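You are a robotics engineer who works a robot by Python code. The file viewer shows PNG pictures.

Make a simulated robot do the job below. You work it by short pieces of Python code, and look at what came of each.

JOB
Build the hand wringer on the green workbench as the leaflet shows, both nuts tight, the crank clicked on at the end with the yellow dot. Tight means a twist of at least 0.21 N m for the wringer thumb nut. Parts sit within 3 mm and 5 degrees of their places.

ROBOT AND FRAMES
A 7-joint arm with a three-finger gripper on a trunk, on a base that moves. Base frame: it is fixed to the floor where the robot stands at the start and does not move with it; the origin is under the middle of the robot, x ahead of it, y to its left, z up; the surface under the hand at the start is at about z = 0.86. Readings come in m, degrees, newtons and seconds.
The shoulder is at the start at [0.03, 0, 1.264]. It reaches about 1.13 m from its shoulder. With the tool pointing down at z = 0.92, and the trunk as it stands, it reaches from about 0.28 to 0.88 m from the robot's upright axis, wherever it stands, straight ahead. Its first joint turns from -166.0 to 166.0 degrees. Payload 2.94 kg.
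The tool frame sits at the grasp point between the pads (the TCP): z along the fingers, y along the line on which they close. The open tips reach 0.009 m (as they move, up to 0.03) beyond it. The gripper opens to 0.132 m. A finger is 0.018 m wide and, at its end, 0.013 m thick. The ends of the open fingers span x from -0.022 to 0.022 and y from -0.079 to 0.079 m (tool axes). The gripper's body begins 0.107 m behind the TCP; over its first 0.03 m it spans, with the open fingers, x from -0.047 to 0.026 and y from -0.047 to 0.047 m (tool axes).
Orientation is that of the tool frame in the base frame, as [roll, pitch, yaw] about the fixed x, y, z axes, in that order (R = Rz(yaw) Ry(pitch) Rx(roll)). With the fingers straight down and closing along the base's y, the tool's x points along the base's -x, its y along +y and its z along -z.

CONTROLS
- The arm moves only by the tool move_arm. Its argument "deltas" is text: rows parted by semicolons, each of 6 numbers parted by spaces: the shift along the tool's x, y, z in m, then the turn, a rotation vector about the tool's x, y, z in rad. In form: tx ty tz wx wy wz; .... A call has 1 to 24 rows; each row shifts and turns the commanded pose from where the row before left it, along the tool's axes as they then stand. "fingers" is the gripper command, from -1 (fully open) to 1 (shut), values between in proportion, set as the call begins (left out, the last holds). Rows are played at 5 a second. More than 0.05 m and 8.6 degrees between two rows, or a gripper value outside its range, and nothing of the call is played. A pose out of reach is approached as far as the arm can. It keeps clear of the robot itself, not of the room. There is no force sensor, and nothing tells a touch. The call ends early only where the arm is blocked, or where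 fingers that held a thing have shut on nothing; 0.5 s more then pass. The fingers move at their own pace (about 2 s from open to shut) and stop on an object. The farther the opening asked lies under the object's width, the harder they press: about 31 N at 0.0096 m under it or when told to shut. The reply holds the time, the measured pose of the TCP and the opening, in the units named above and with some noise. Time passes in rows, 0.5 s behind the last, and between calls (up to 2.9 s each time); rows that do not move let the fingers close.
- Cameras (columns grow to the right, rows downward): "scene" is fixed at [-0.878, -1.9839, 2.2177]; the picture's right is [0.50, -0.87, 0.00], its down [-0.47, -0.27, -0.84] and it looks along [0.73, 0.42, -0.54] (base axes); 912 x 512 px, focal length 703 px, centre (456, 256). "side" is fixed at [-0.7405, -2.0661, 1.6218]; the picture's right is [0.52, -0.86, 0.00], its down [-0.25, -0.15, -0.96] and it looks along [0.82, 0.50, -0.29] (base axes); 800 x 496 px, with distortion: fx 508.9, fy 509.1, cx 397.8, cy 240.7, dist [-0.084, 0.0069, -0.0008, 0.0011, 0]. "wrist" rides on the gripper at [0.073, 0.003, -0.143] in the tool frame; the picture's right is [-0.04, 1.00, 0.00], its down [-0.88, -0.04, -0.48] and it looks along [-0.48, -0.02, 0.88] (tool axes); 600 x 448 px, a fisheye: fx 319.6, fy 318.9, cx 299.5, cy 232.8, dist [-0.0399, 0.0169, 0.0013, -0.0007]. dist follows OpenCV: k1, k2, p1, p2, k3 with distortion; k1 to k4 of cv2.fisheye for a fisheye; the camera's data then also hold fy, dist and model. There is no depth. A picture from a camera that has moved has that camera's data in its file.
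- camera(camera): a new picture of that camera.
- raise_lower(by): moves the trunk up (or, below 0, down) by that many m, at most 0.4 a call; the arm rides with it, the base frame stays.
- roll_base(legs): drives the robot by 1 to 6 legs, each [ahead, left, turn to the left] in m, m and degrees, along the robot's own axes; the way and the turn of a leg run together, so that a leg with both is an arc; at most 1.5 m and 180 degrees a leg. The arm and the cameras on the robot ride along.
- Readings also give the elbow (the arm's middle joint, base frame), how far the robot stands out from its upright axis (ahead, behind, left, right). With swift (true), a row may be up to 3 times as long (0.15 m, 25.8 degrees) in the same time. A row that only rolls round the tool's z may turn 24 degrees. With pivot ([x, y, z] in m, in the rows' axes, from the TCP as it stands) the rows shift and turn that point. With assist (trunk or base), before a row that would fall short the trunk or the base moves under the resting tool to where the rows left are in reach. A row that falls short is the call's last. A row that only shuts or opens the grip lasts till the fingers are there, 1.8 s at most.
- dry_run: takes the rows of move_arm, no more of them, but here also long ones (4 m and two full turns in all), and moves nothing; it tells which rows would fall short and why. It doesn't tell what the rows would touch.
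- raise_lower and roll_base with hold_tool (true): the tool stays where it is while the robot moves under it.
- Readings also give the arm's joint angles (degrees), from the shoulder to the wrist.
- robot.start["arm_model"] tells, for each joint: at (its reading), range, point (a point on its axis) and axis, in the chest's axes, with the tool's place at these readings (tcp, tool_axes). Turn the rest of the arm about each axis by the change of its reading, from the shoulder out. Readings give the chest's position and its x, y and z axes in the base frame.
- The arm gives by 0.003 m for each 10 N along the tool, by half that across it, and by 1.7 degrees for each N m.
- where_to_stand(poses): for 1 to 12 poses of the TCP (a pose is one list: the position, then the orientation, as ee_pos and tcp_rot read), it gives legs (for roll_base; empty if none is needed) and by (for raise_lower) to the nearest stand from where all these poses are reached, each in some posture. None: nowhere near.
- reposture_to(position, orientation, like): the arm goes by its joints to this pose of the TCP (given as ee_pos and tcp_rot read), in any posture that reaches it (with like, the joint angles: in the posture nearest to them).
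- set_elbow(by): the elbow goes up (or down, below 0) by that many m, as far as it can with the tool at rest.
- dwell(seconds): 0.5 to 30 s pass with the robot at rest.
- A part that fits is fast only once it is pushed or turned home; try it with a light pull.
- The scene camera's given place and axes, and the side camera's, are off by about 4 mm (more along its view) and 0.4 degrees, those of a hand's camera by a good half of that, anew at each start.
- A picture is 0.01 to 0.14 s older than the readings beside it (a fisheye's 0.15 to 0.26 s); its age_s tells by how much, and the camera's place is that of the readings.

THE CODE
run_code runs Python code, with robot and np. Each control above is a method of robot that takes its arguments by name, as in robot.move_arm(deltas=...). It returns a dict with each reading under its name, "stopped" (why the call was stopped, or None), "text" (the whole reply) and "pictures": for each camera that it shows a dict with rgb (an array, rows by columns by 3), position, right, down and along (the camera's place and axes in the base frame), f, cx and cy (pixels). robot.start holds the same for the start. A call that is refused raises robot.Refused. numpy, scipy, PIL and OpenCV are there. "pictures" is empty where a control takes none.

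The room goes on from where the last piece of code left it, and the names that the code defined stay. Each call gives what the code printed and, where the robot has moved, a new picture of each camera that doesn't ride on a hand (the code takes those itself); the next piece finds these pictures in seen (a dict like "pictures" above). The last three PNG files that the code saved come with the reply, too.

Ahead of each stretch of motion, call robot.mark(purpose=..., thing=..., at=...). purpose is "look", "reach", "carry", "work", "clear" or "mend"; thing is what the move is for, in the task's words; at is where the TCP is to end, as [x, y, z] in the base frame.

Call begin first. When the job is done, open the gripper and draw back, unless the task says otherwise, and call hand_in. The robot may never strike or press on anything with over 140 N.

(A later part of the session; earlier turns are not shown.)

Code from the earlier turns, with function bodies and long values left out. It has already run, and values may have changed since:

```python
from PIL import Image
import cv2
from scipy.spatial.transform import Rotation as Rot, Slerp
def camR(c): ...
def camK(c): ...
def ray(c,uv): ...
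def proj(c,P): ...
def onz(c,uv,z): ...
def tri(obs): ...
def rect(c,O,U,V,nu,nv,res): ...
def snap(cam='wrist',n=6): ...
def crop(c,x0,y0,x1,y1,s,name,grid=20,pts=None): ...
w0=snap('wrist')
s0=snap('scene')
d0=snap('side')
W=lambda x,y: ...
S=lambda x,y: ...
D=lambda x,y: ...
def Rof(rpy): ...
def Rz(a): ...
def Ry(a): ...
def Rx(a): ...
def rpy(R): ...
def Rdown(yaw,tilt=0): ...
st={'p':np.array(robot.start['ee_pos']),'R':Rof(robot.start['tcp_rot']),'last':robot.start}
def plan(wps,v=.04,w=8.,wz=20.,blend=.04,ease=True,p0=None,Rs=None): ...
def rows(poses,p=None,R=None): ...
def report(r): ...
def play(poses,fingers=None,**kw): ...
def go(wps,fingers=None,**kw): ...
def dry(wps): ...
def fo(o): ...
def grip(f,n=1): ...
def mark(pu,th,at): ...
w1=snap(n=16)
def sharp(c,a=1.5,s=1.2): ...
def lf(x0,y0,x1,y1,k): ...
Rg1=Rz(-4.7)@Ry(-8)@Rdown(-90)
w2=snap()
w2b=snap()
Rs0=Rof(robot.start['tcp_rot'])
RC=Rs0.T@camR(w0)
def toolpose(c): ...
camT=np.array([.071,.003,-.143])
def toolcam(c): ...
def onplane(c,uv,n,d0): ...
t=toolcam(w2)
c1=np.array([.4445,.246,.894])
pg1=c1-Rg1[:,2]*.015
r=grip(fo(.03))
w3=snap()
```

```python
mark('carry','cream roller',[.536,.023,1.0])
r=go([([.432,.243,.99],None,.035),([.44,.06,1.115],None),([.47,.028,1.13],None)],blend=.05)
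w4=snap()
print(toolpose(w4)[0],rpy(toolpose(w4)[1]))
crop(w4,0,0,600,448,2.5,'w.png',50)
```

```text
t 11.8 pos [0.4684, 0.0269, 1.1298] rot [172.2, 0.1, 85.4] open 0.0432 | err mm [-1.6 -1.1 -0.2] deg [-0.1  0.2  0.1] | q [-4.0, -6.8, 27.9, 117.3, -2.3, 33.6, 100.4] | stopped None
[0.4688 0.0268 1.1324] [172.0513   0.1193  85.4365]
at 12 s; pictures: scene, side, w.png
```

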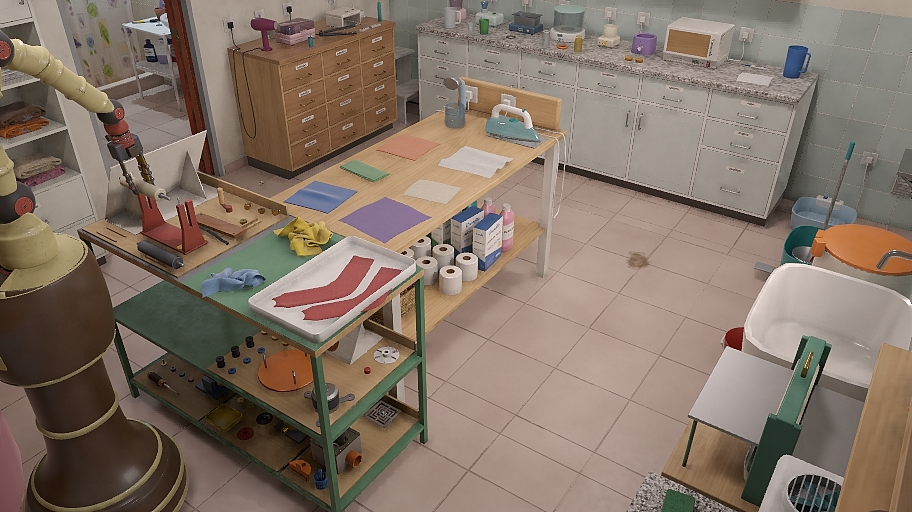

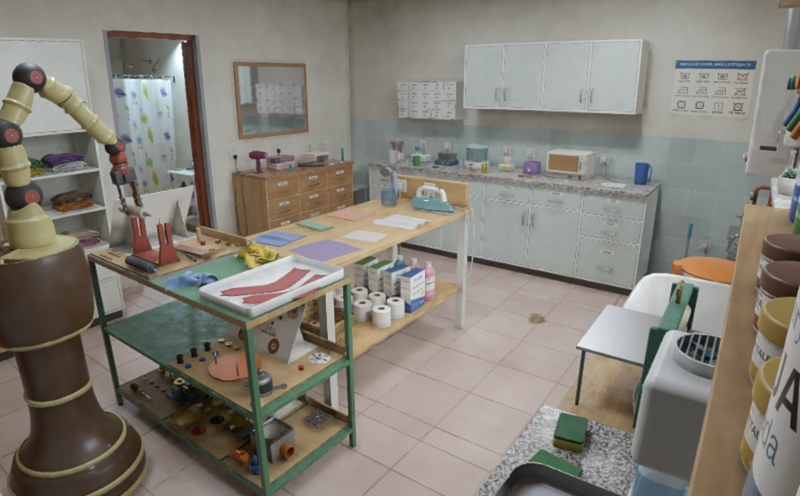

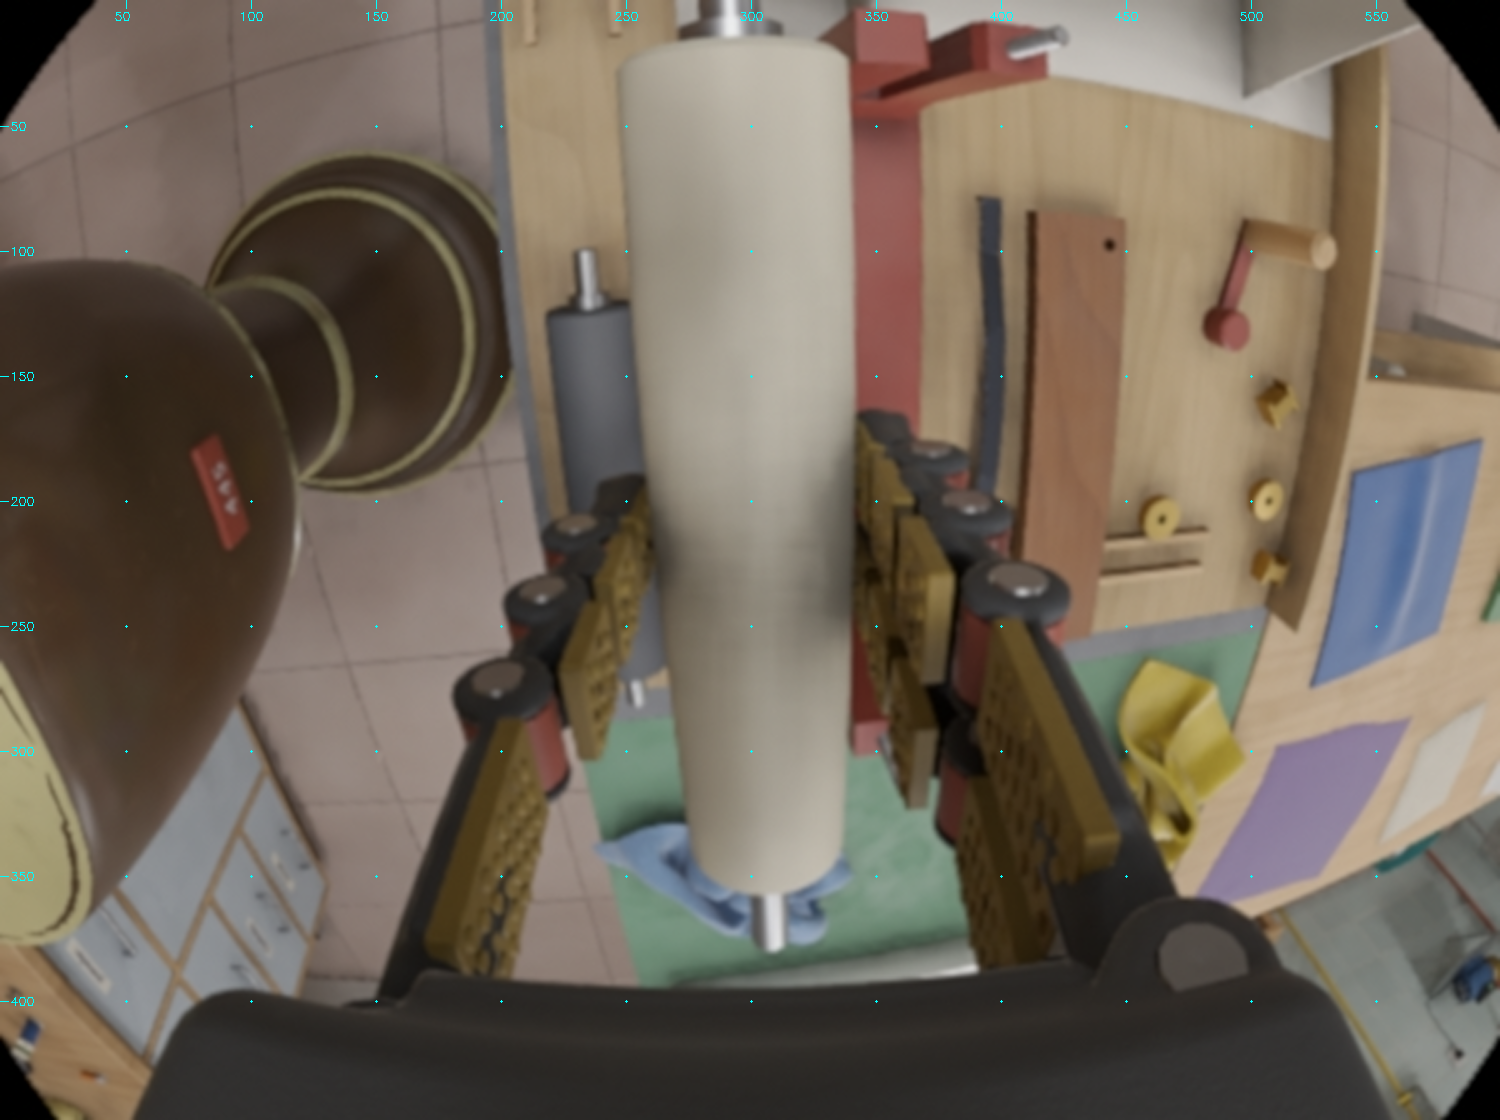

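```python
def multi(items,name,s=10,grid=10,cols=2,pts=None):
    ims=[]
    for c,x0,y0,x1,y1 in items:
        crop(c,x0,y0,x1,y1,s,'_t.jpg' if False else '/tmp/_t.bmp',grid,pts);ims.append(np.array(Image.open('/tmp/_t.bmp')))
    H=max(i.shape[0] for i in ims)+4;Wd=max(i.shape[1] for i in ims)+4
    out=np.zeros((H*((len(ims)+cols-1)//cols),Wd*cols,3),np.uint8)
    for k,i in enumerate(ims): out[H*(k//cols):H*(k//cols)+i.shape[0],Wd*(k%cols):Wd*(k%cols)+i.shape[1]]=i
    Image.fromarray(out).save(name)
def br(c,g=1.5):
    c=dict(c);c['rgb']=np.clip(c['rgb']*float(g),0,255).astype(np.uint8);return c
multi([(br(w4),320,0,440,55),(br(w4),320,270,440,320)],'a.png',12,10,1)
multi([(br(w0),62,190,122,260),(br(w0),222,190,282,260)],'b.png',12,10,2)
crop(br(w4,1.2),370,20,560,270,5.5,'c.png',10)
```

```text
at 12 s; pictures: a.png, b.png, c.png
```

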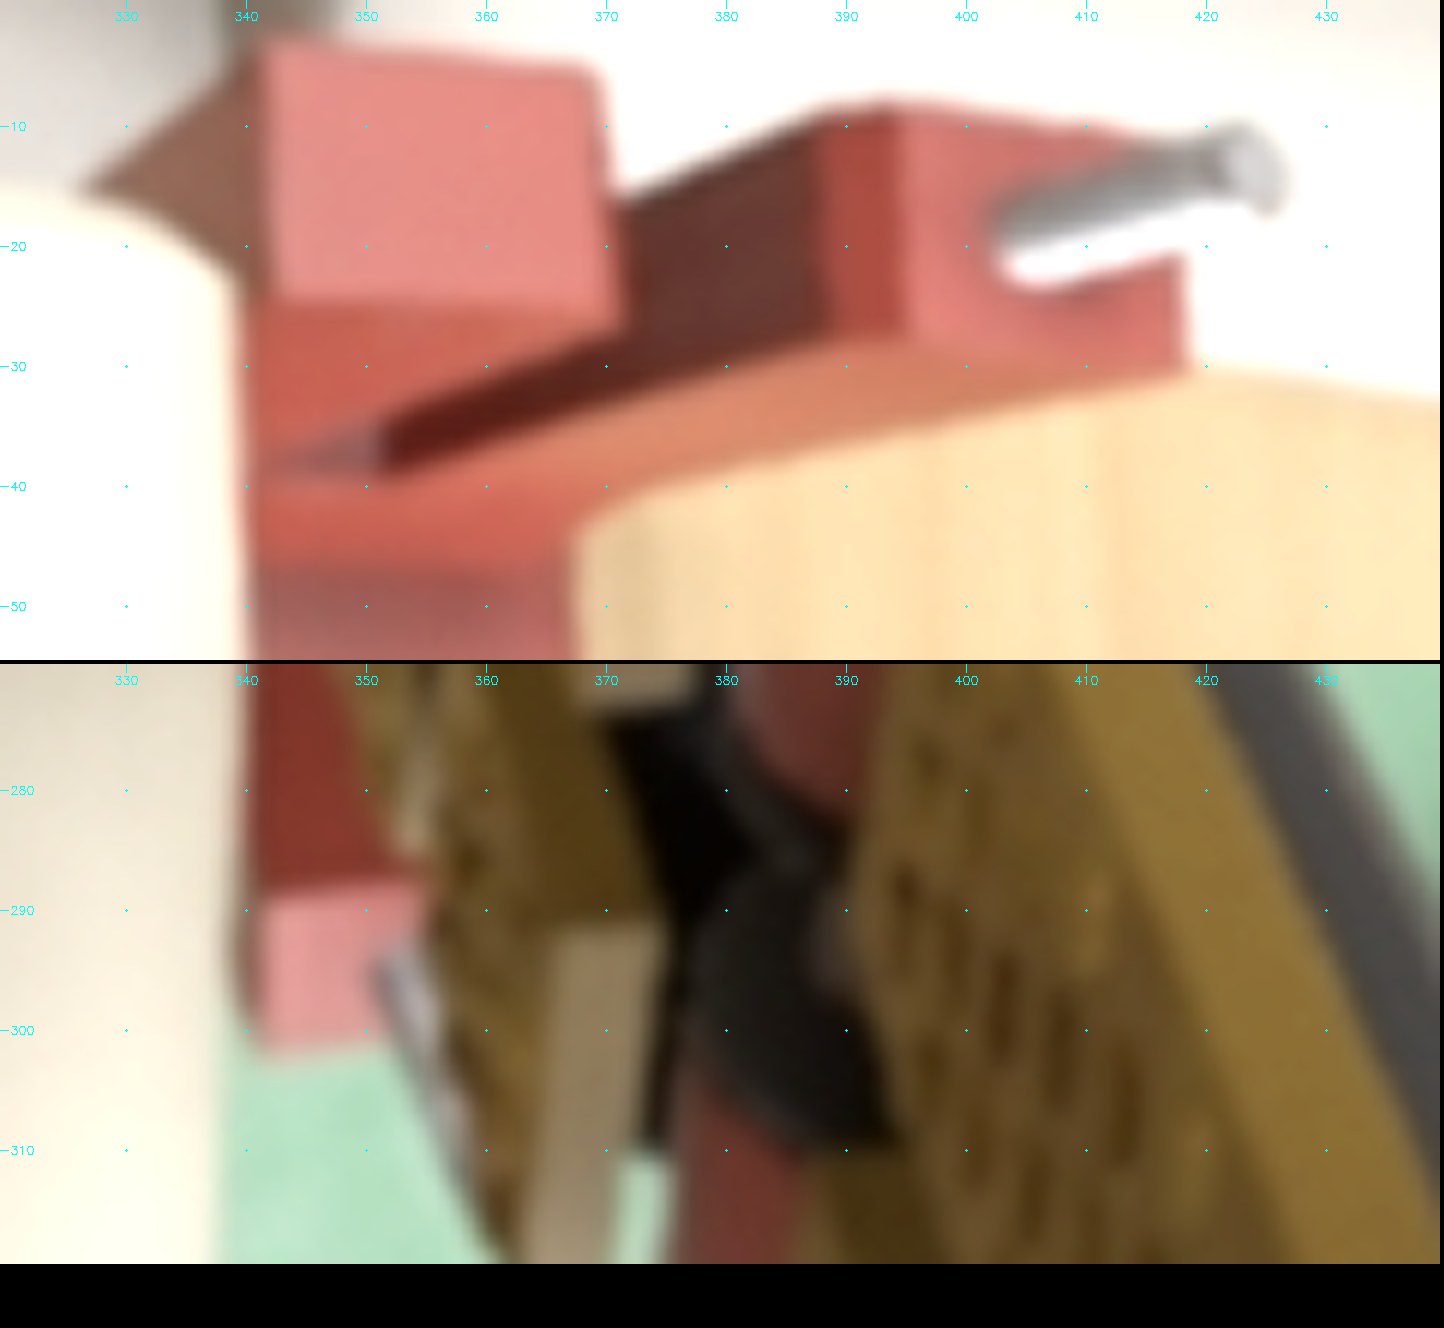

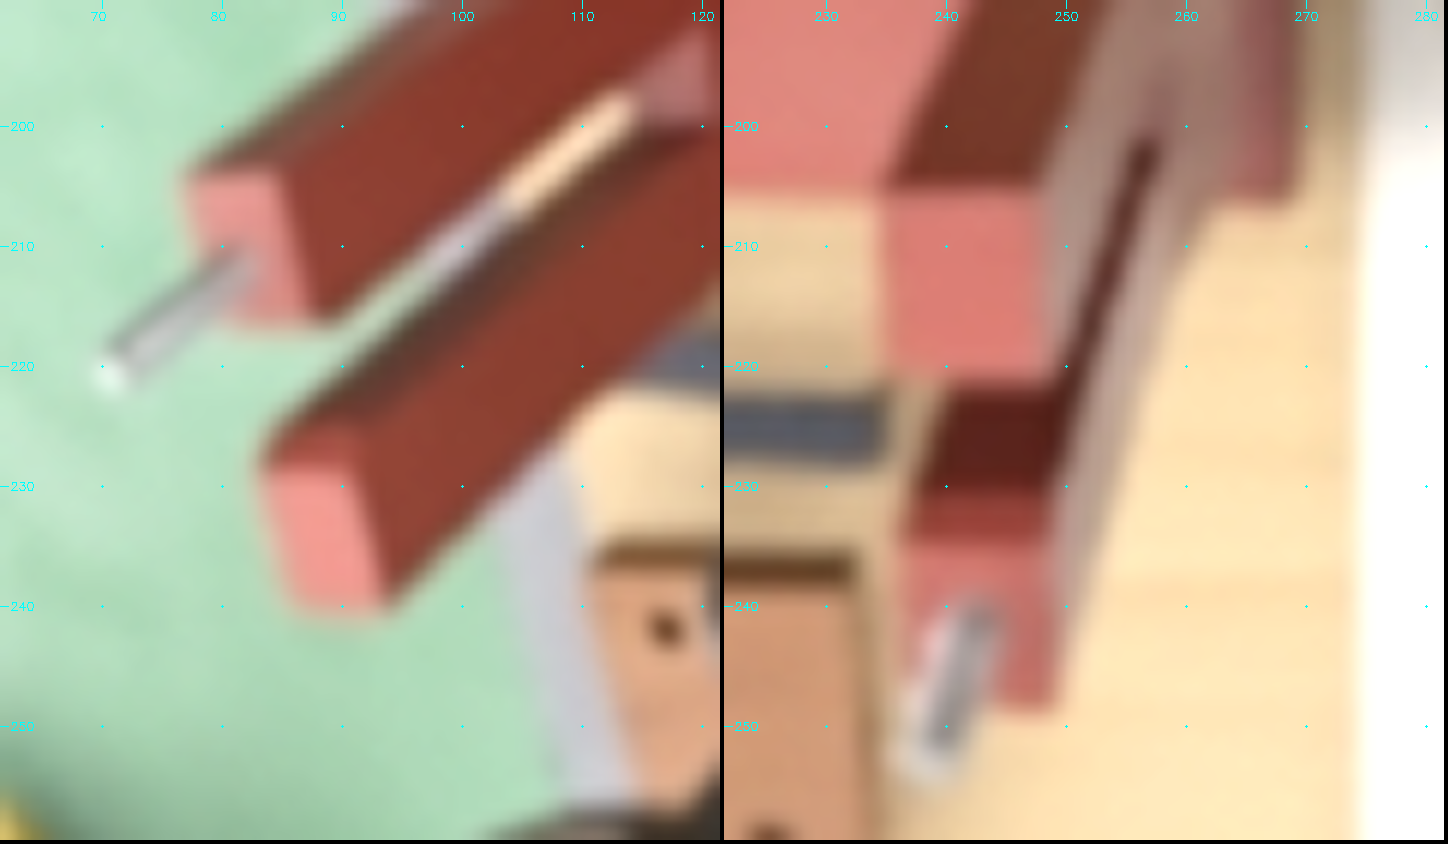

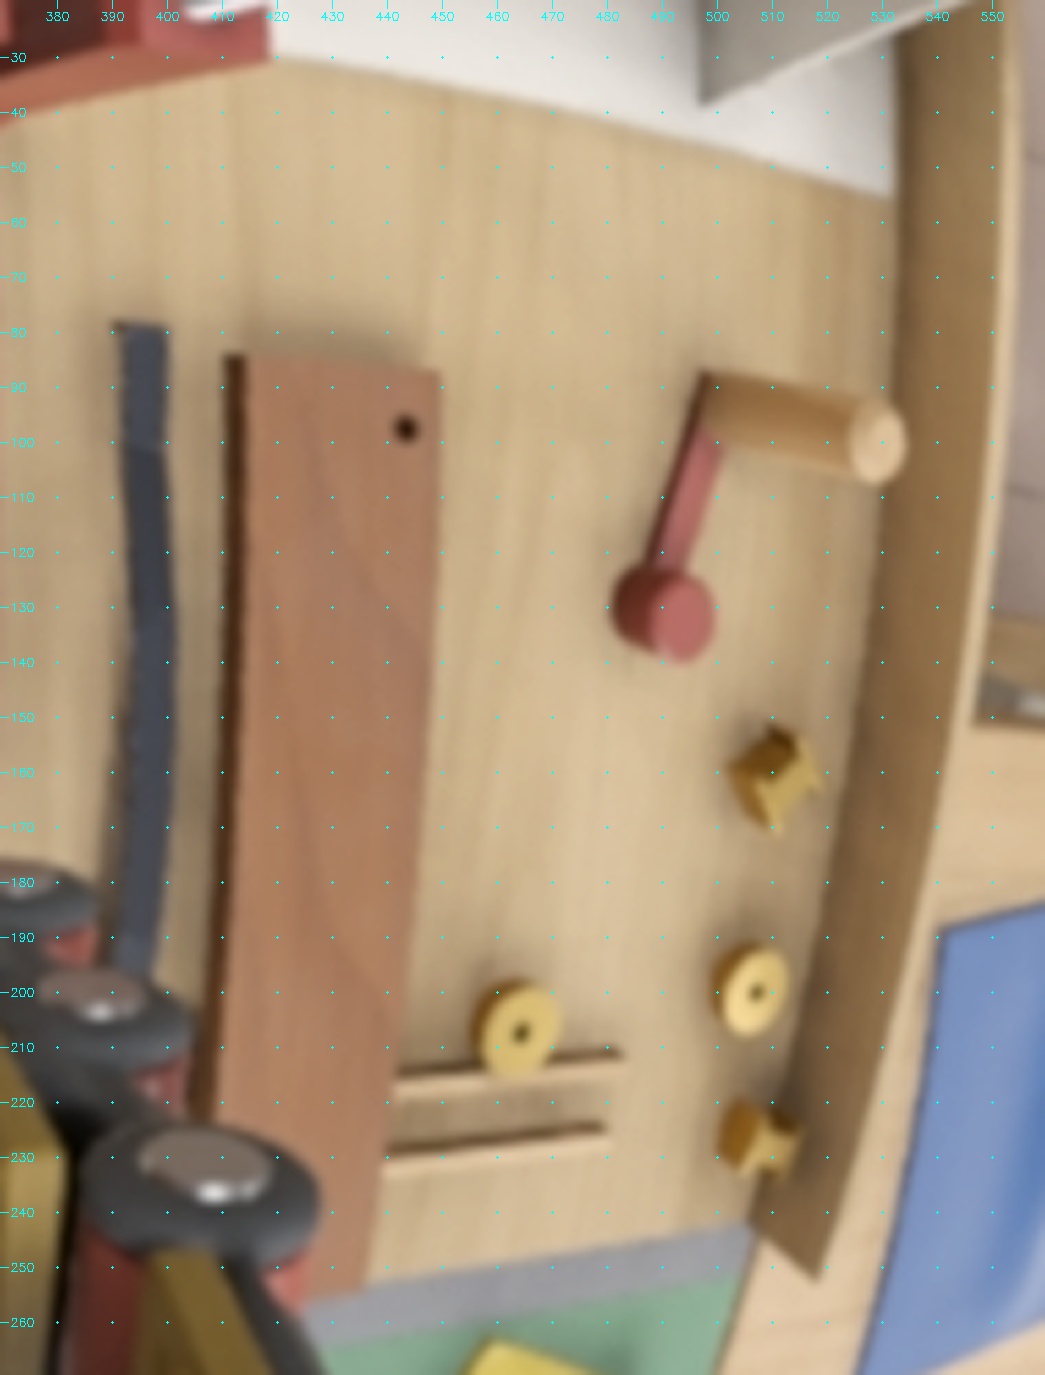

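```python
from scipy.optimize import least_squares
views={'w0':w0,'w1':w1,'w2':w2,'w3':w3,'w4':w4}
FN=['cx','cy','yaw','zt','a','b','w','m','s','zs','bl','bw','zb']
F0=dict(cx=.538,cy=.023,yaw=-4.6,zt=1.058,a=.106,b=.122,w=.028,m=.009,s=.018,zs=1.085,bl=.13,bw=.05,zb=.878)
def FP(F,u,v,z): return np.array([F['cx'],F['cy'],0])+Rz(F['yaw'])@np.array([u,v,z])
def fpt(F,k):
    u,v,z=eval(k,{},dict(F,c=(F['a']+F['b'])/2));return FP(F,u,v,z)
OB=[]
def ob(v,d,sig=.5):
    for k,uv in d.items(): OB.append((v,k,np.array(uv,float),sig))
ob('w4',{'-w,b,zt':(341.3,3.2),'-m,b,zt':(369.7,5),'-m,a,zt':(371,26.3),'-w,a,zt':(342.3,24.4),'m,b,zt':(394,7.6),'m,a,zt':(395,27.8),'w,a,zt':(418.9,30.7),'s,c,zs':(423.5,13.5),'-w,-a,zt':(341.3,288.8),'-w,-b,zt':(341,302),
 'hole':(443.4,97.4),'barc':(449.7,87.2),'hub':(493.5,132.4),'handle':(529,99.6),'nutB':(507.2,199.9),'greyL':(233.7,99),'nutA':(464.3,207.4)})
ob('w0',{'-w,-b,zt':(76.8,204),'-w,-a,zt':(84.3,203.5),'-m,-a,zt':(87.5,216.7),'-m,-b,zt':(80,217),'m,-b,zt':(83,228.5),'m,-a,zt':(90.5,228.3),'w,-a,zt':(93.7,241),'w,-b,zt':(86,241),'-s,-c,zs':(70.7,220.7),
 '-w,a,zt':(234.6,205.3),'-w,b,zt':(247.5,205.3),'-m,b,zt':(248.3,221.3),'-m,a,zt':(235.3,221.3),'m,a,zt':(236,234.7),'m,b,zt':(248.5,234.7),'w,b,zt':(249.3,249),'s,c,zs':(238.5,253.3),
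 'hole':(225.3,259.7),'barc':(234,264.2),'hub':(209,297.5),'handle':(233.7,324.2),'nutB':(164.7,313.2),'greyL':(215.7,113.3),
 'cs':(404.3,121.3),'cl':(226,112.2),'bc':(409,99.5),'lb':(392,148),'lt':(304,205),'dot':(149,163.7)})
ob('w0',{'-bw,-bl,zb':(127.3,154.3),'-bw,bl,zb':(269,150),'bw,bl,zb':(268.7,206.8)},.8)
ob('w1',{'cs':(106.5,25.5),'bc':(85,15),'lb':(154.5,11.5),'lt':(155.7,308.1)},.8)
ob('w2',{'cs':(295.7,6.3),'cl':(308.7,310.3),'bc':(247,2),'lb':(355,23),'dot':(369.3,373.2)},.8)
fixed={'s':s0,'d':d0}
ob('s',{'-s,-c,zs':S(589,437),'s,c,zs':S(431,337),'handle':S(799,394),'hub':S(845,483),'nutB':S(1007,497),'nutA':S(916,552),'lt':S(252,292)},.6)
ob('d',{'-s,-c,zs':D(535,288),'s,c,zs':D(422,238),'handle':D(767,347),'lt':D(270,183)},.6)
def adj(c,he,dv=np.zeros(6)):
    p,R=toolpose(c);p=p+dv[:3]*1e-3;R=Rot.from_rotvec(np.radians(dv[3:])).as_matrix()@R
    d=dict(c);d['position']=p+R@(camT+he[:3]*1e-3);M=R@Rot.from_rotvec(np.radians(he[3:])).as_matrix()@RC
    d['right'],d['down'],d['along']=M.T;d['tp']=p;d['tR']=R;return d
def adjf(c,dv):
    d=dict(c);d['position']=c['position']+dv[:3]*1e-3;M=Rot.from_rotvec(np.radians(dv[3:])).as_matrix()@camR(c);d['right'],d['down'],d['along']=M.T;return d
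def tcam(c,he=None):
    he=HE if he is None else he
    d=dict(c);d['position']=camT+he[:3]*1e-3;d['right'],d['down'],d['along']=(Rot.from_rotvec(np.radians(he[3:])).as_matrix()@RC).T;return d
EXTRA=[]
def BA(verbose=True):
    global F,HE,C,PT,DV
    allv={**views,**fixed};vn=list(allv);pn=sorted({k for v,k,_,_ in OB if ',' not in k})
    P0=[tri([(allv[v],uv) for v,k,uv,_ in OB if k==n])[0] for n in pn]
    sc=np.array([1 if k=='yaw' else 1e-3 for k in FN]);nf=len(FN)
    def un(x):
        Fq=dict(zip(FN,np.array([F0[k] for k in FN])+x[:nf]*sc));he=x[nf:nf+6];dv=x[nf+6:nf+6+6*len(vn)].reshape(-1,6)
        P=dict(zip(pn,np.array(P0)+1e-3*x[nf+6+6*len(vn):].reshape(-1,3)))
        Cq={v:(adj(allv[v],he,dv[i]) if v in views else adjf(allv[v],dv[i])) for i,v in enumerate(vn)}
        return Fq,he,dv,P,Cq
    def res(x):
        Fq,he,dv,P,Cq=un(x);o=[]
        for v,k,uv,s in OB: o.append((proj(Cq[v],fpt(Fq,k) if ',' in k else P[k])-uv)/s)
        o.append(he/np.array([2,2,2,.25,.25,.25]))
        for i,v in enumerate(vn): o.append(dv[i]/(np.array([.8,.8,.8,.08,.08,.08]) if v in views else np.array([5,5,5,.4,.4,.4])))
        for e in EXTRA: o.append(np.atleast_1d(e(Fq,he,P,Cq)))
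        return np.concatenate(o)
    sol=least_squares(res,np.zeros(nf+6+6*len(vn)+3*len(pn)),loss='soft_l1',f_scale=2.,diff_step=None,max_nfev=25)
    F,HE,dv,PT,C=un(sol.x);DV=dict(zip(vn,dv))
    sd=np.sqrt(np.diag(np.linalg.pinv(sol.jac.T@sol.jac)))
    print({k:(round(F[k],4),round(sd[i],2)) for i,k in enumerate(FN)});print('HE',HE,sd[nf:nf+6])
    if verbose:
        for v in vn: print(v,np.round(DV[v],2))
        for k in pn: print(k,PT[k])
    for i,(v,k,uv,s) in enumerate(OB):
        e=sol.fun[2*i:2*i+2]*s
        if np.abs(e).max()>1: print('  resid',v,k,e)
np.set_printoptions(legacy='1.25')
BA()
```

```text
{'cx': (0.5397, 1.07), 'cy': (0.0214, 1.06), 'yaw': (-4.7713, 0.19), 'zt': (1.0605, 2.1), 'a': (0.1066, 0.6), 'b': (0.122, 0.68), 'w': (0.0287, 0.24), 'm': (0.0089, 0.16), 's': (0.0169, 0.4), 'zs': (1.0887, 2.03), 'bl': (0.1294, 1.04), 'bw': (0.0496, 0.92), 'zb': (0.8865, 3.34)}
HE [-0.1488  0.4563  0.8291  0.305  -0.2423  0.1052] [0.9058 0.8759 1.7632 0.0961 0.1154 0.1678]
w0 [-0.09  0.08  0.37 -0.01 -0.01  0.02]
w1 [ 0.31 -0.24  0.16 -0.01 -0.    0.01]
w2 [-0.46 -0.17 -0.16 -0.    0.01 -0.  ]
w3 [-0. -0. -0.  0.  0. -0.]
w4 [ 0.2   0.35 -0.38  0.01  0.02 -0.03]
s [ 1.61 -0.41 -0.2   0.06 -0.13 -0.07]
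d [-0.47 -0.11  0.3   0.03  0.07  0.04]
barc [0.7152 0.0686 0.8892]
bc [0.4204 0.3863 0.8714]
cl [0.4318 0.0932 0.8954]
cs [0.4549 0.3712 0.8956]
dot [ 0.5037 -0.0602  0.8878]
greyL [0.4306 0.0783 0.9022]
handle [0.8183 0.0615 0.9486]
hole [0.7013 0.0545 0.8936]
hub [0.7965 0.0012 0.8938]
lb [0.5036 0.3577 0.8781]
lt [0.4897 0.2094 1.1377]
nutA [ 0.7496 -0.1204  0.8912]
nutB [ 0.848  -0.1208  0.8919]
at 12 s; pictures: none, as the robot has not moved
```

```python
from scipy.ndimage import map_coordinates
def edge(c,uv,n,rng=4.):
    t=np.arange(-rng,rng+.01,.1);n=np.array(n,float);n/=np.linalg.norm(n);tt=np.array([-n[1],n[0]])
    f=c['rgb'].astype(np.float32);g=0
    def sm(o):
        return sum(np.stack([map_coordinates(f[...,k],[uv[1]+(t+o)*n[1]+j*tt[1],uv[0]+(t+o)*n[0]+j*tt[0]],order=1,mode='nearest') for k in range(3)],1) for j in (-1,0,1))/3
    g=np.linalg.norm(sm(1)-sm(-1),axis=1);i=np.argmax(g)
    wv=np.clip(g-.6*g[i],0,None)*(np.abs(t-t[i])<2)
    return np.array(uv)+n*(wv@t/wv.sum()),g[i]
def draw(c,curves,x0,y0,x1,y1,s,name=None,g=1.,grid=20):
    crop(br(c,g),x0,y0,x1,y1,s,'/tmp/_t.bmp',grid);im=np.array(Image.open('/tmp/_t.bmp'))
    for k,cu in enumerate(curves):
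        cu=np.array(cu,float)
        if len(cu)<12: cu=np.concatenate([np.linspace(cu[i],cu[i+1],10) for i in range(len(cu)-1)])
        uv=(proj(c,cu)-[x0,y0]+.5)*s-.5
        cv2.polylines(im,[np.round(uv*16).astype(np.int32)],False,(0,255,0),1,cv2.LINE_AA,4)
    if name: Image.fromarray(im).save(name)
    return im
def circ(cn,ax,r,n=60):
    ax=np.array(ax,float)/np.linalg.norm(ax);a=np.cross(ax,[.3,.5,.81]);a/=np.linalg.norm(a);b=np.cross(ax,a);t=np.linspace(0,2*np.pi,n)
    return np.array(cn)+r*(np.outer(np.cos(t),a)+np.outer(np.sin(t),b))
def d_line(c,uv,p,ax):
    d=np.atleast_2d(ray(c,uv));n=np.cross(d,ax);n/=np.linalg.norm(n,axis=1,keepdims=True);return n@(np.array(p)-c['position'])
def d_circ(c,uv,cn,ax,r):
    q=proj(c,circ(cn,ax,r,241));uv=np.atleast_2d(uv);a=q[:-1];b=q[1:]-q[:-1];o=[]
    for u in uv:
        t=np.clip(((u-a)*b).sum(1)/(b*b).sum(1),0,1);e=u-(a+t[:,None]*b);i=np.argmin((e*e).sum(1))
        o.append(np.linalg.norm(e[i])*np.sign(b[i,0]*e[i,1]-b[i,1]*e[i,0]))
    return np.array(o)
def fitroller(c,L,Rr,top,bot,rad=.022):
    def res(x):
        p=x[:3]*1e-3;ax=np.array([1,x[3]/57.3,x[4]/57.3]);ax/=np.linalg.norm(ax)
        return np.r_[(np.abs(d_line(c,L+Rr,p,ax))-rad)*2000,d_circ(c,top,p+ax*x[5]*1e-3,ax,rad),d_circ(c,bot,p-ax*x[5]*1e-3,ax,rad)]
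    s=least_squares(res,[0,0,18,0,0,101.],loss='soft_l1',f_scale=.5);print(s.x,np.round(s.fun,1));return s.x
t4=tcam(w4)
L=[edge(t4,(np.interp(v,[30,170,330],[248,257,276]),v),(1,0))[0] for v in (40,60,80,100,140,160,180,290,305,320)]
Rr=[edge(t4,(np.interp(v,[30,170,330],[340,341,337]),v),(1,0))[0] for v in (30,55,80,100,120,140,160,275,290,310,320)]
top=[edge(t4,(u,16),(0,1))[0] for u in (262,276,284,300,308)]
bot=[edge(t4,(u,v),(0,1))[0] for u,v in ((288,353),(296,356),(302,357),(315,357),(322,355))]
x=fitroller(t4,L,Rr,top,bot)
pr=x[:3]*1e-3;ax=np.array([1,x[3]/57.3,x[4]/57.3])
cur=[circ(pr+ax*x[5]*1e-3,ax,.022),circ(pr-ax*x[5]*1e-3,ax,.022),circ(pr+ax*.1055,ax,.01),circ(pr-ax*.15,ax,.005),circ(pr+ax*.11,ax,.005)]
a=draw(t4,cur,240,0,350,50,12);b=draw(t4,cur,250,335,360,390,12)
Image.fromarray(np.vstack([a,b])).save('a.png')
c3=adj(w3,HE);print(c3['tp']+c3['tR']@pr,c3['tR']@ax)
```

```text
[-1.4968  0.1834 17.0504  0.1924 -0.7532 99.8841] [ 0.   0.2  0.2  0.3 -0.4 -0.6 -0.5  0.6  1.  -1.7 -0.   0.2 -0.2  0.  -0.2 -0.   0.2  0.7 -0.1 -0.1 -0.2  0.6 -0.2 -0.  -0.  -0.2  0.  -0.   0.1 -0.1  0. ]
[0.4428 0.2442 0.8943] [0.0813 0.9967 0.0084]
at 12 s; pictures: a.png
```

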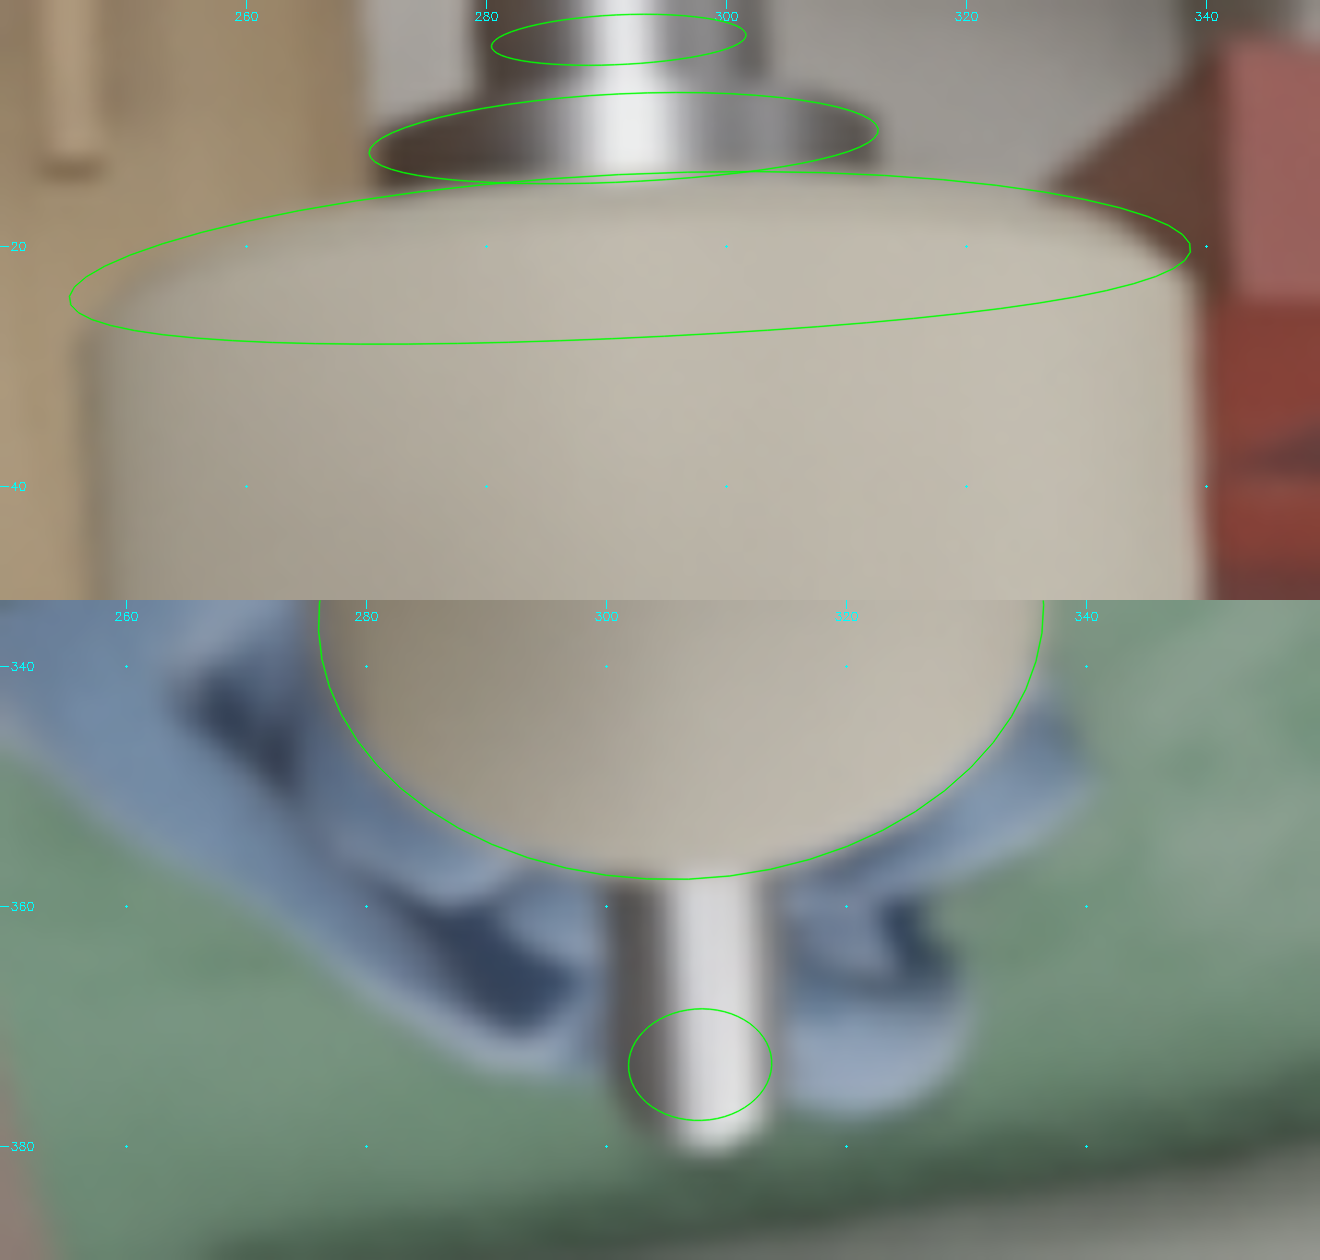

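```python
LOG=[]
_rep=report
def report(r):
    LOG.append((st['p'].copy(),st['R'].copy(),np.array(r['ee_pos']),Rof(r['tcp_rot']),r['opening']));_rep(r)
def look(name=None,n=6,show=True):
    c=snap(n=n);c['cp']=st['p'].copy();c['cR']=st['R'].copy();p_,R_=toolpose(c)
    print('cam-cmd mm',np.round((p_-st['p'])*1e3,1),'deg',np.round(np.degrees(Rot.from_matrix(R_@st['R'].T).as_rotvec()),2))
    if name: views[name]=c
    if show: crop(c,0,0,600,448,2.5,'w.png',50)
    return c
def framecur(F):
    o=[]
    for sv in (1,-1):
        for su in (1,-1):
            o.append([FP(F,su*u,sv*v,F['zt']) for u,v in [(F['m'],F['a']),(F['w'],F['a']),(F['w'],F['b']),(F['m'],F['b']),(F['m'],F['a'])]])
        o.append(circ(FP(F,sv*F['s'],sv*(F['a']+F['b'])/2,F['zs']),[0,0,1],.0025))
    o.append([FP(F,u*F['bw'],v*F['bl'],F['zb']) for u,v in [(1,1),(1,-1),(-1,-1),(-1,1),(1,1)]])
    return o
off=np.array([-.0007,-.0008,.0012])
Rp=Rz(-4.95)@Ry(-8)@Rdown(-90)
tgt=lambda z:FP(F,0,0,z)-Rp@pr-off
r=go([(tgt(1.113),Rp),(tgt(1.076),None,.02)],v=.03,blend=.012)
w5=look('w5',show=False)
draw(adj(w5,HE),framecur(F),0,0,600,448,2.5,'w.png',grid=50)
draw(adj(w5,HE),framecur(F),200,0,370,70,8,'a.png',1.3,10);
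```

```text
t 14.2 pos [0.5373, 0.0223, 1.0928] rot [172.1, -0.2, 84.9] open 0.0432 | err mm [-0.7 -1.7  1.1] deg [ 0.2  0.1 -0.1] | q [-3.0, 3.7, 29.0, 107.8, -1.8, 31.5, 99.5] | stopped None
cam-cmd mm [-0.8 -1.1  2.4] deg [ 0.12  0.16 -0.08]
at 14 s; pictures: scene, side, w.png, a.png
```

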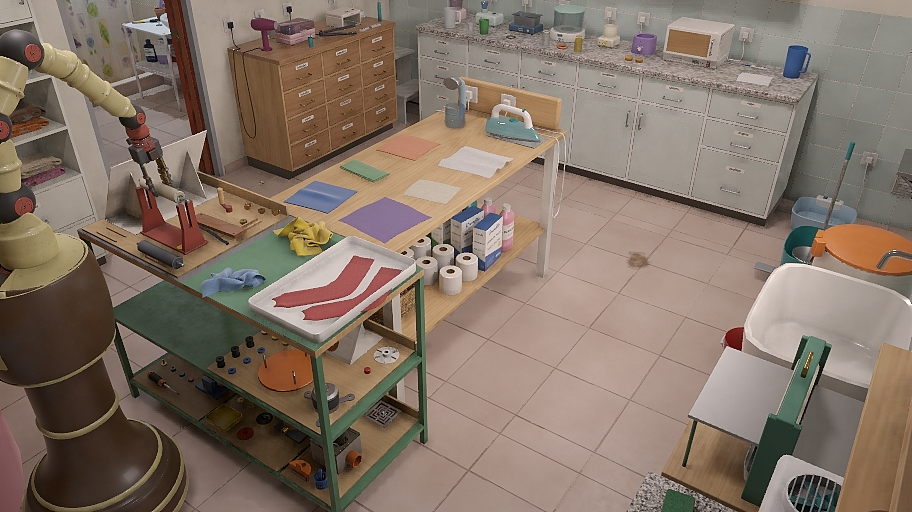

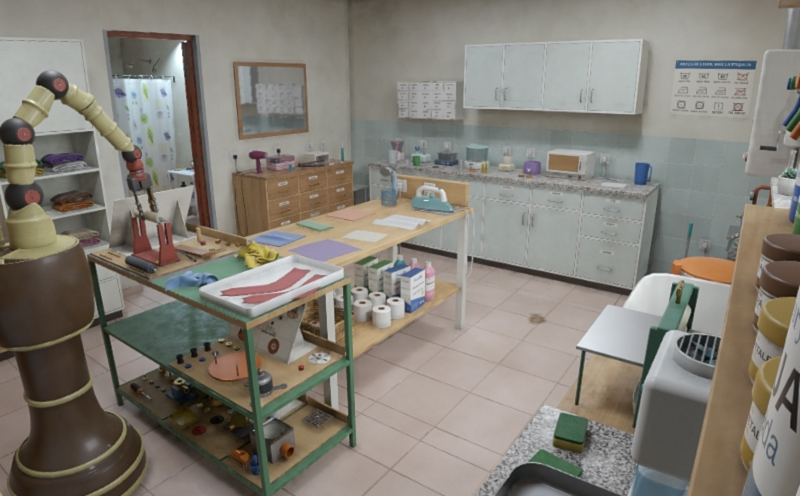

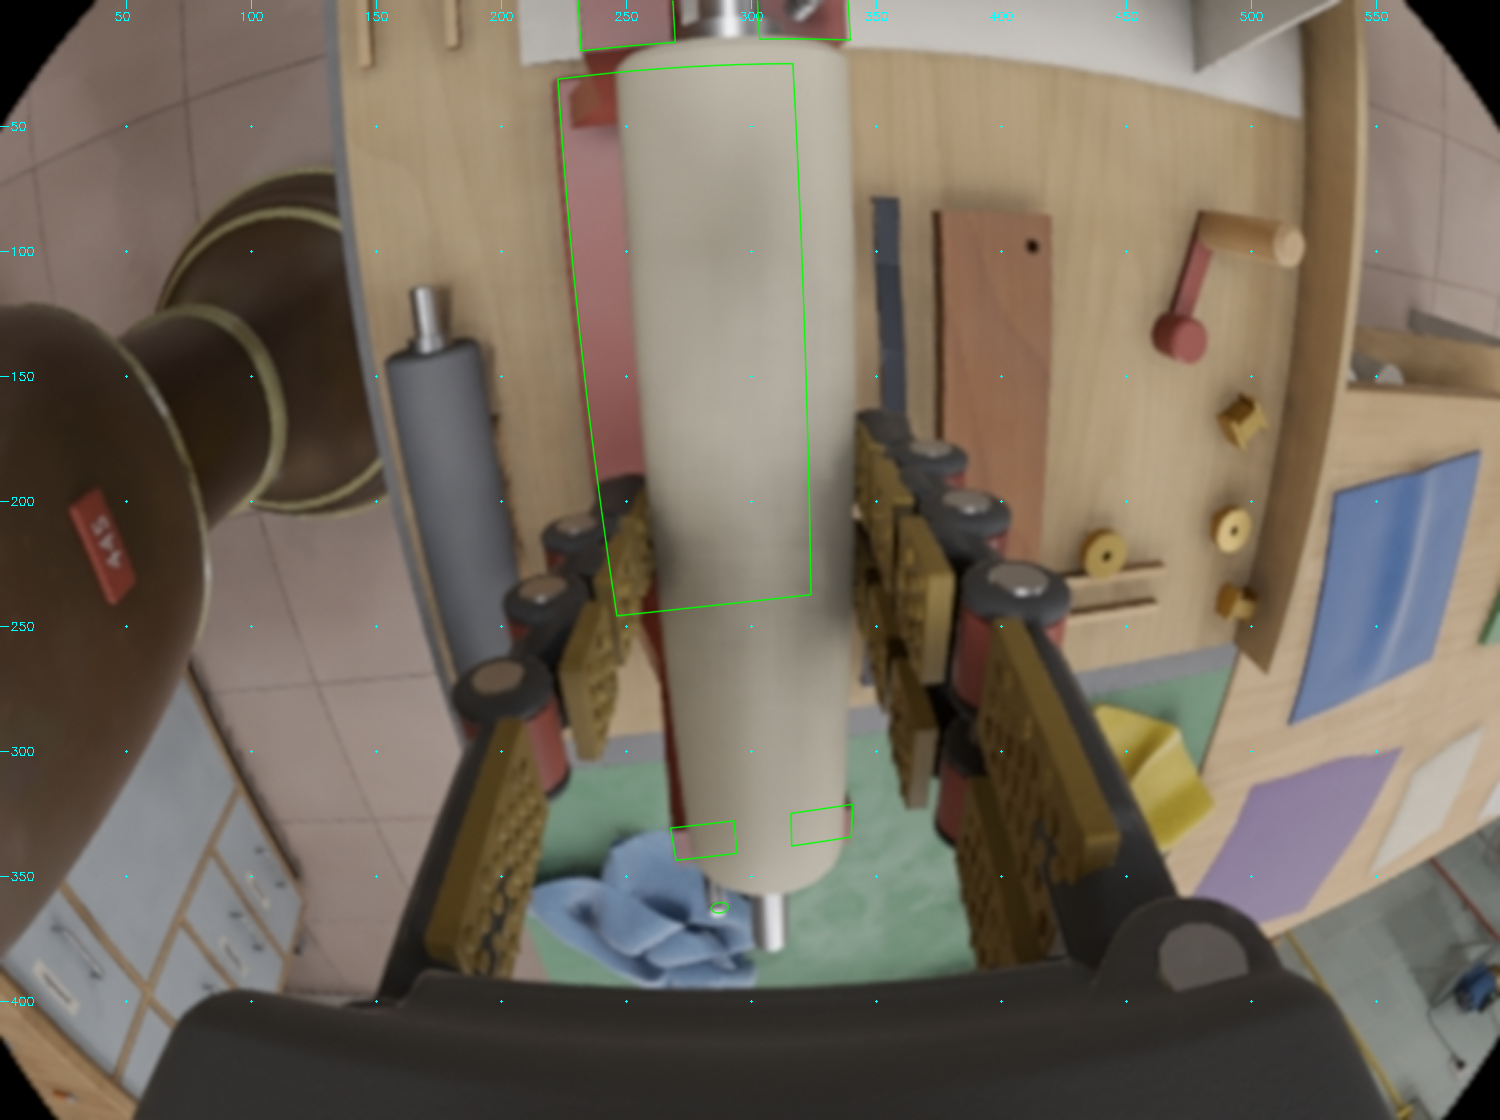

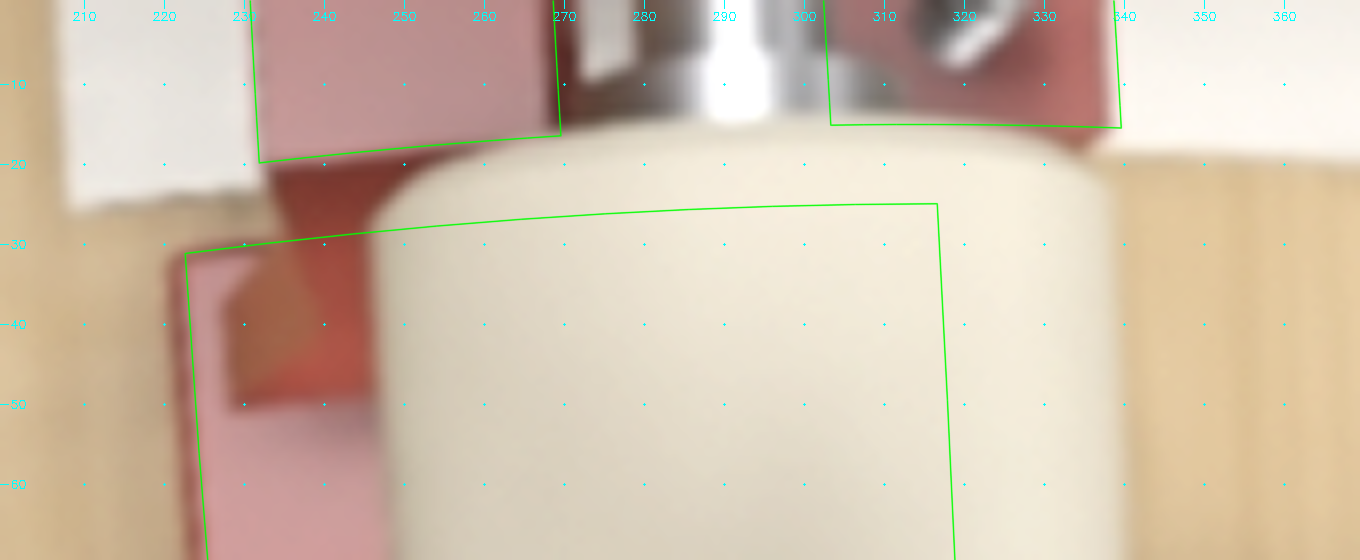

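```python
ob('w5',{'-w,a,zt':(232,20),'-m,a,zt':(268.3,16.5),'w,a,zt':(338.3,15.7),'-s,-c,zs':(287,363.5),'hole':W(1032,246),'barc':W(1050,215),'hub':W(1188,344),'handle':W(1289,246),'nutB':W(1234,530),'nutA':W(1106,556)})
ob('w5',{'-bw,bl,zb':(222.5,30.7)},.8)
BA(False)
def toF(P): return (np.array(P)-[F['cx'],F['cy'],0])@Rz(F['yaw'])
c=C['w5'];print(DV['w5'])
for s_ in (.1055,0,-.1055): print(toF(c['tp']+c['tR']@(pr+ax*s_)))
vF=Rz(F['yaw'])[:,1];uF=Rz(F['yaw'])[:,0]
def onv(c,uv,v): return toF(onplane(c,uv,Rz(F['yaw'])[:,1],Rz(F['yaw'])[:,1]@FP(F,0,v,0)))
print(onv(C['w0'],(120.3,191.7),-F['a']),onv(C['w0'],(121,200),-F['a']),onv(C['w4'],(351.3,39.2),F['a']),toF(onplane(C['w4'],(351.3,39.2),uF,uF@FP(F,.0065,0,0))))
print(onv(C['s'],(190.5,226),-F['b']))
```

```text
{'cx': (0.5394, 0.9), 'cy': (0.0215, 0.91), 'yaw': (-4.8067, 0.17), 'zt': (1.0606, 1.96), 'a': (0.1066, 0.53), 'b': (0.1219, 0.59), 'w': (0.0285, 0.19), 'm': (0.009, 0.15), 's': (0.0168, 0.34), 'zs': (1.089, 1.91), 'bl': (0.1296, 0.87), 'bw': (0.0494, 0.7), 'zb': (0.8868, 3.01)}
HE [-0.1331  0.4617  0.9694  0.3086 -0.237   0.1228] [0.8237 0.8497 1.7654 0.0906 0.1013 0.1587]
[ 0.1829  0.0332 -0.0395  0.0119 -0.0032  0.0058]
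[0.001  0.1053 1.0788]
[ 0.0004 -0.0002  1.0772]
[-0.0002 -0.1057  1.0755]
[-0.0061 -0.1066  0.9628] [ 0.0074 -0.1066  0.9653] [0.0056 0.1066 0.9665] [0.0065 0.1069 0.9637]
[ 0.0002 -0.1219  0.9687]
at 14 s; pictures: none, as the robot has not moved
```

```python
p=st['p']-uF*.0004
mark('carry','cream roller',p-[0,0,.105])
r=go([(p-[0,0,.028],None,.012),(p-[0,0,.095],None,.025),(p-[0,0,.105],None,.01)],blend=0)
w6=look('w6',show=False)
draw(adj(w6,HE),framecur(F),0,0,600,448,2.5,'w.png',grid=50)
crop(snap('scene'),100,150,240,280,8,'s.png',20)
```

```text
t 16.1 pos [0.5387, 0.022, 0.9886] rot [172.1, 0.1, 85.3] open 0.0432 | err mm [ 1.1 -2.   1.9] deg [-0.1  0.1  0.2] | q [-3.0, 11.9, 35.3, 105.4, -3.2, 19.3, 100.5] | stopped None
cam-cmd mm [0.4 0.2 2.6] deg [-0.04  0.1   0.36]
at 16 s; pictures: scene, side, w.png, s.png
```

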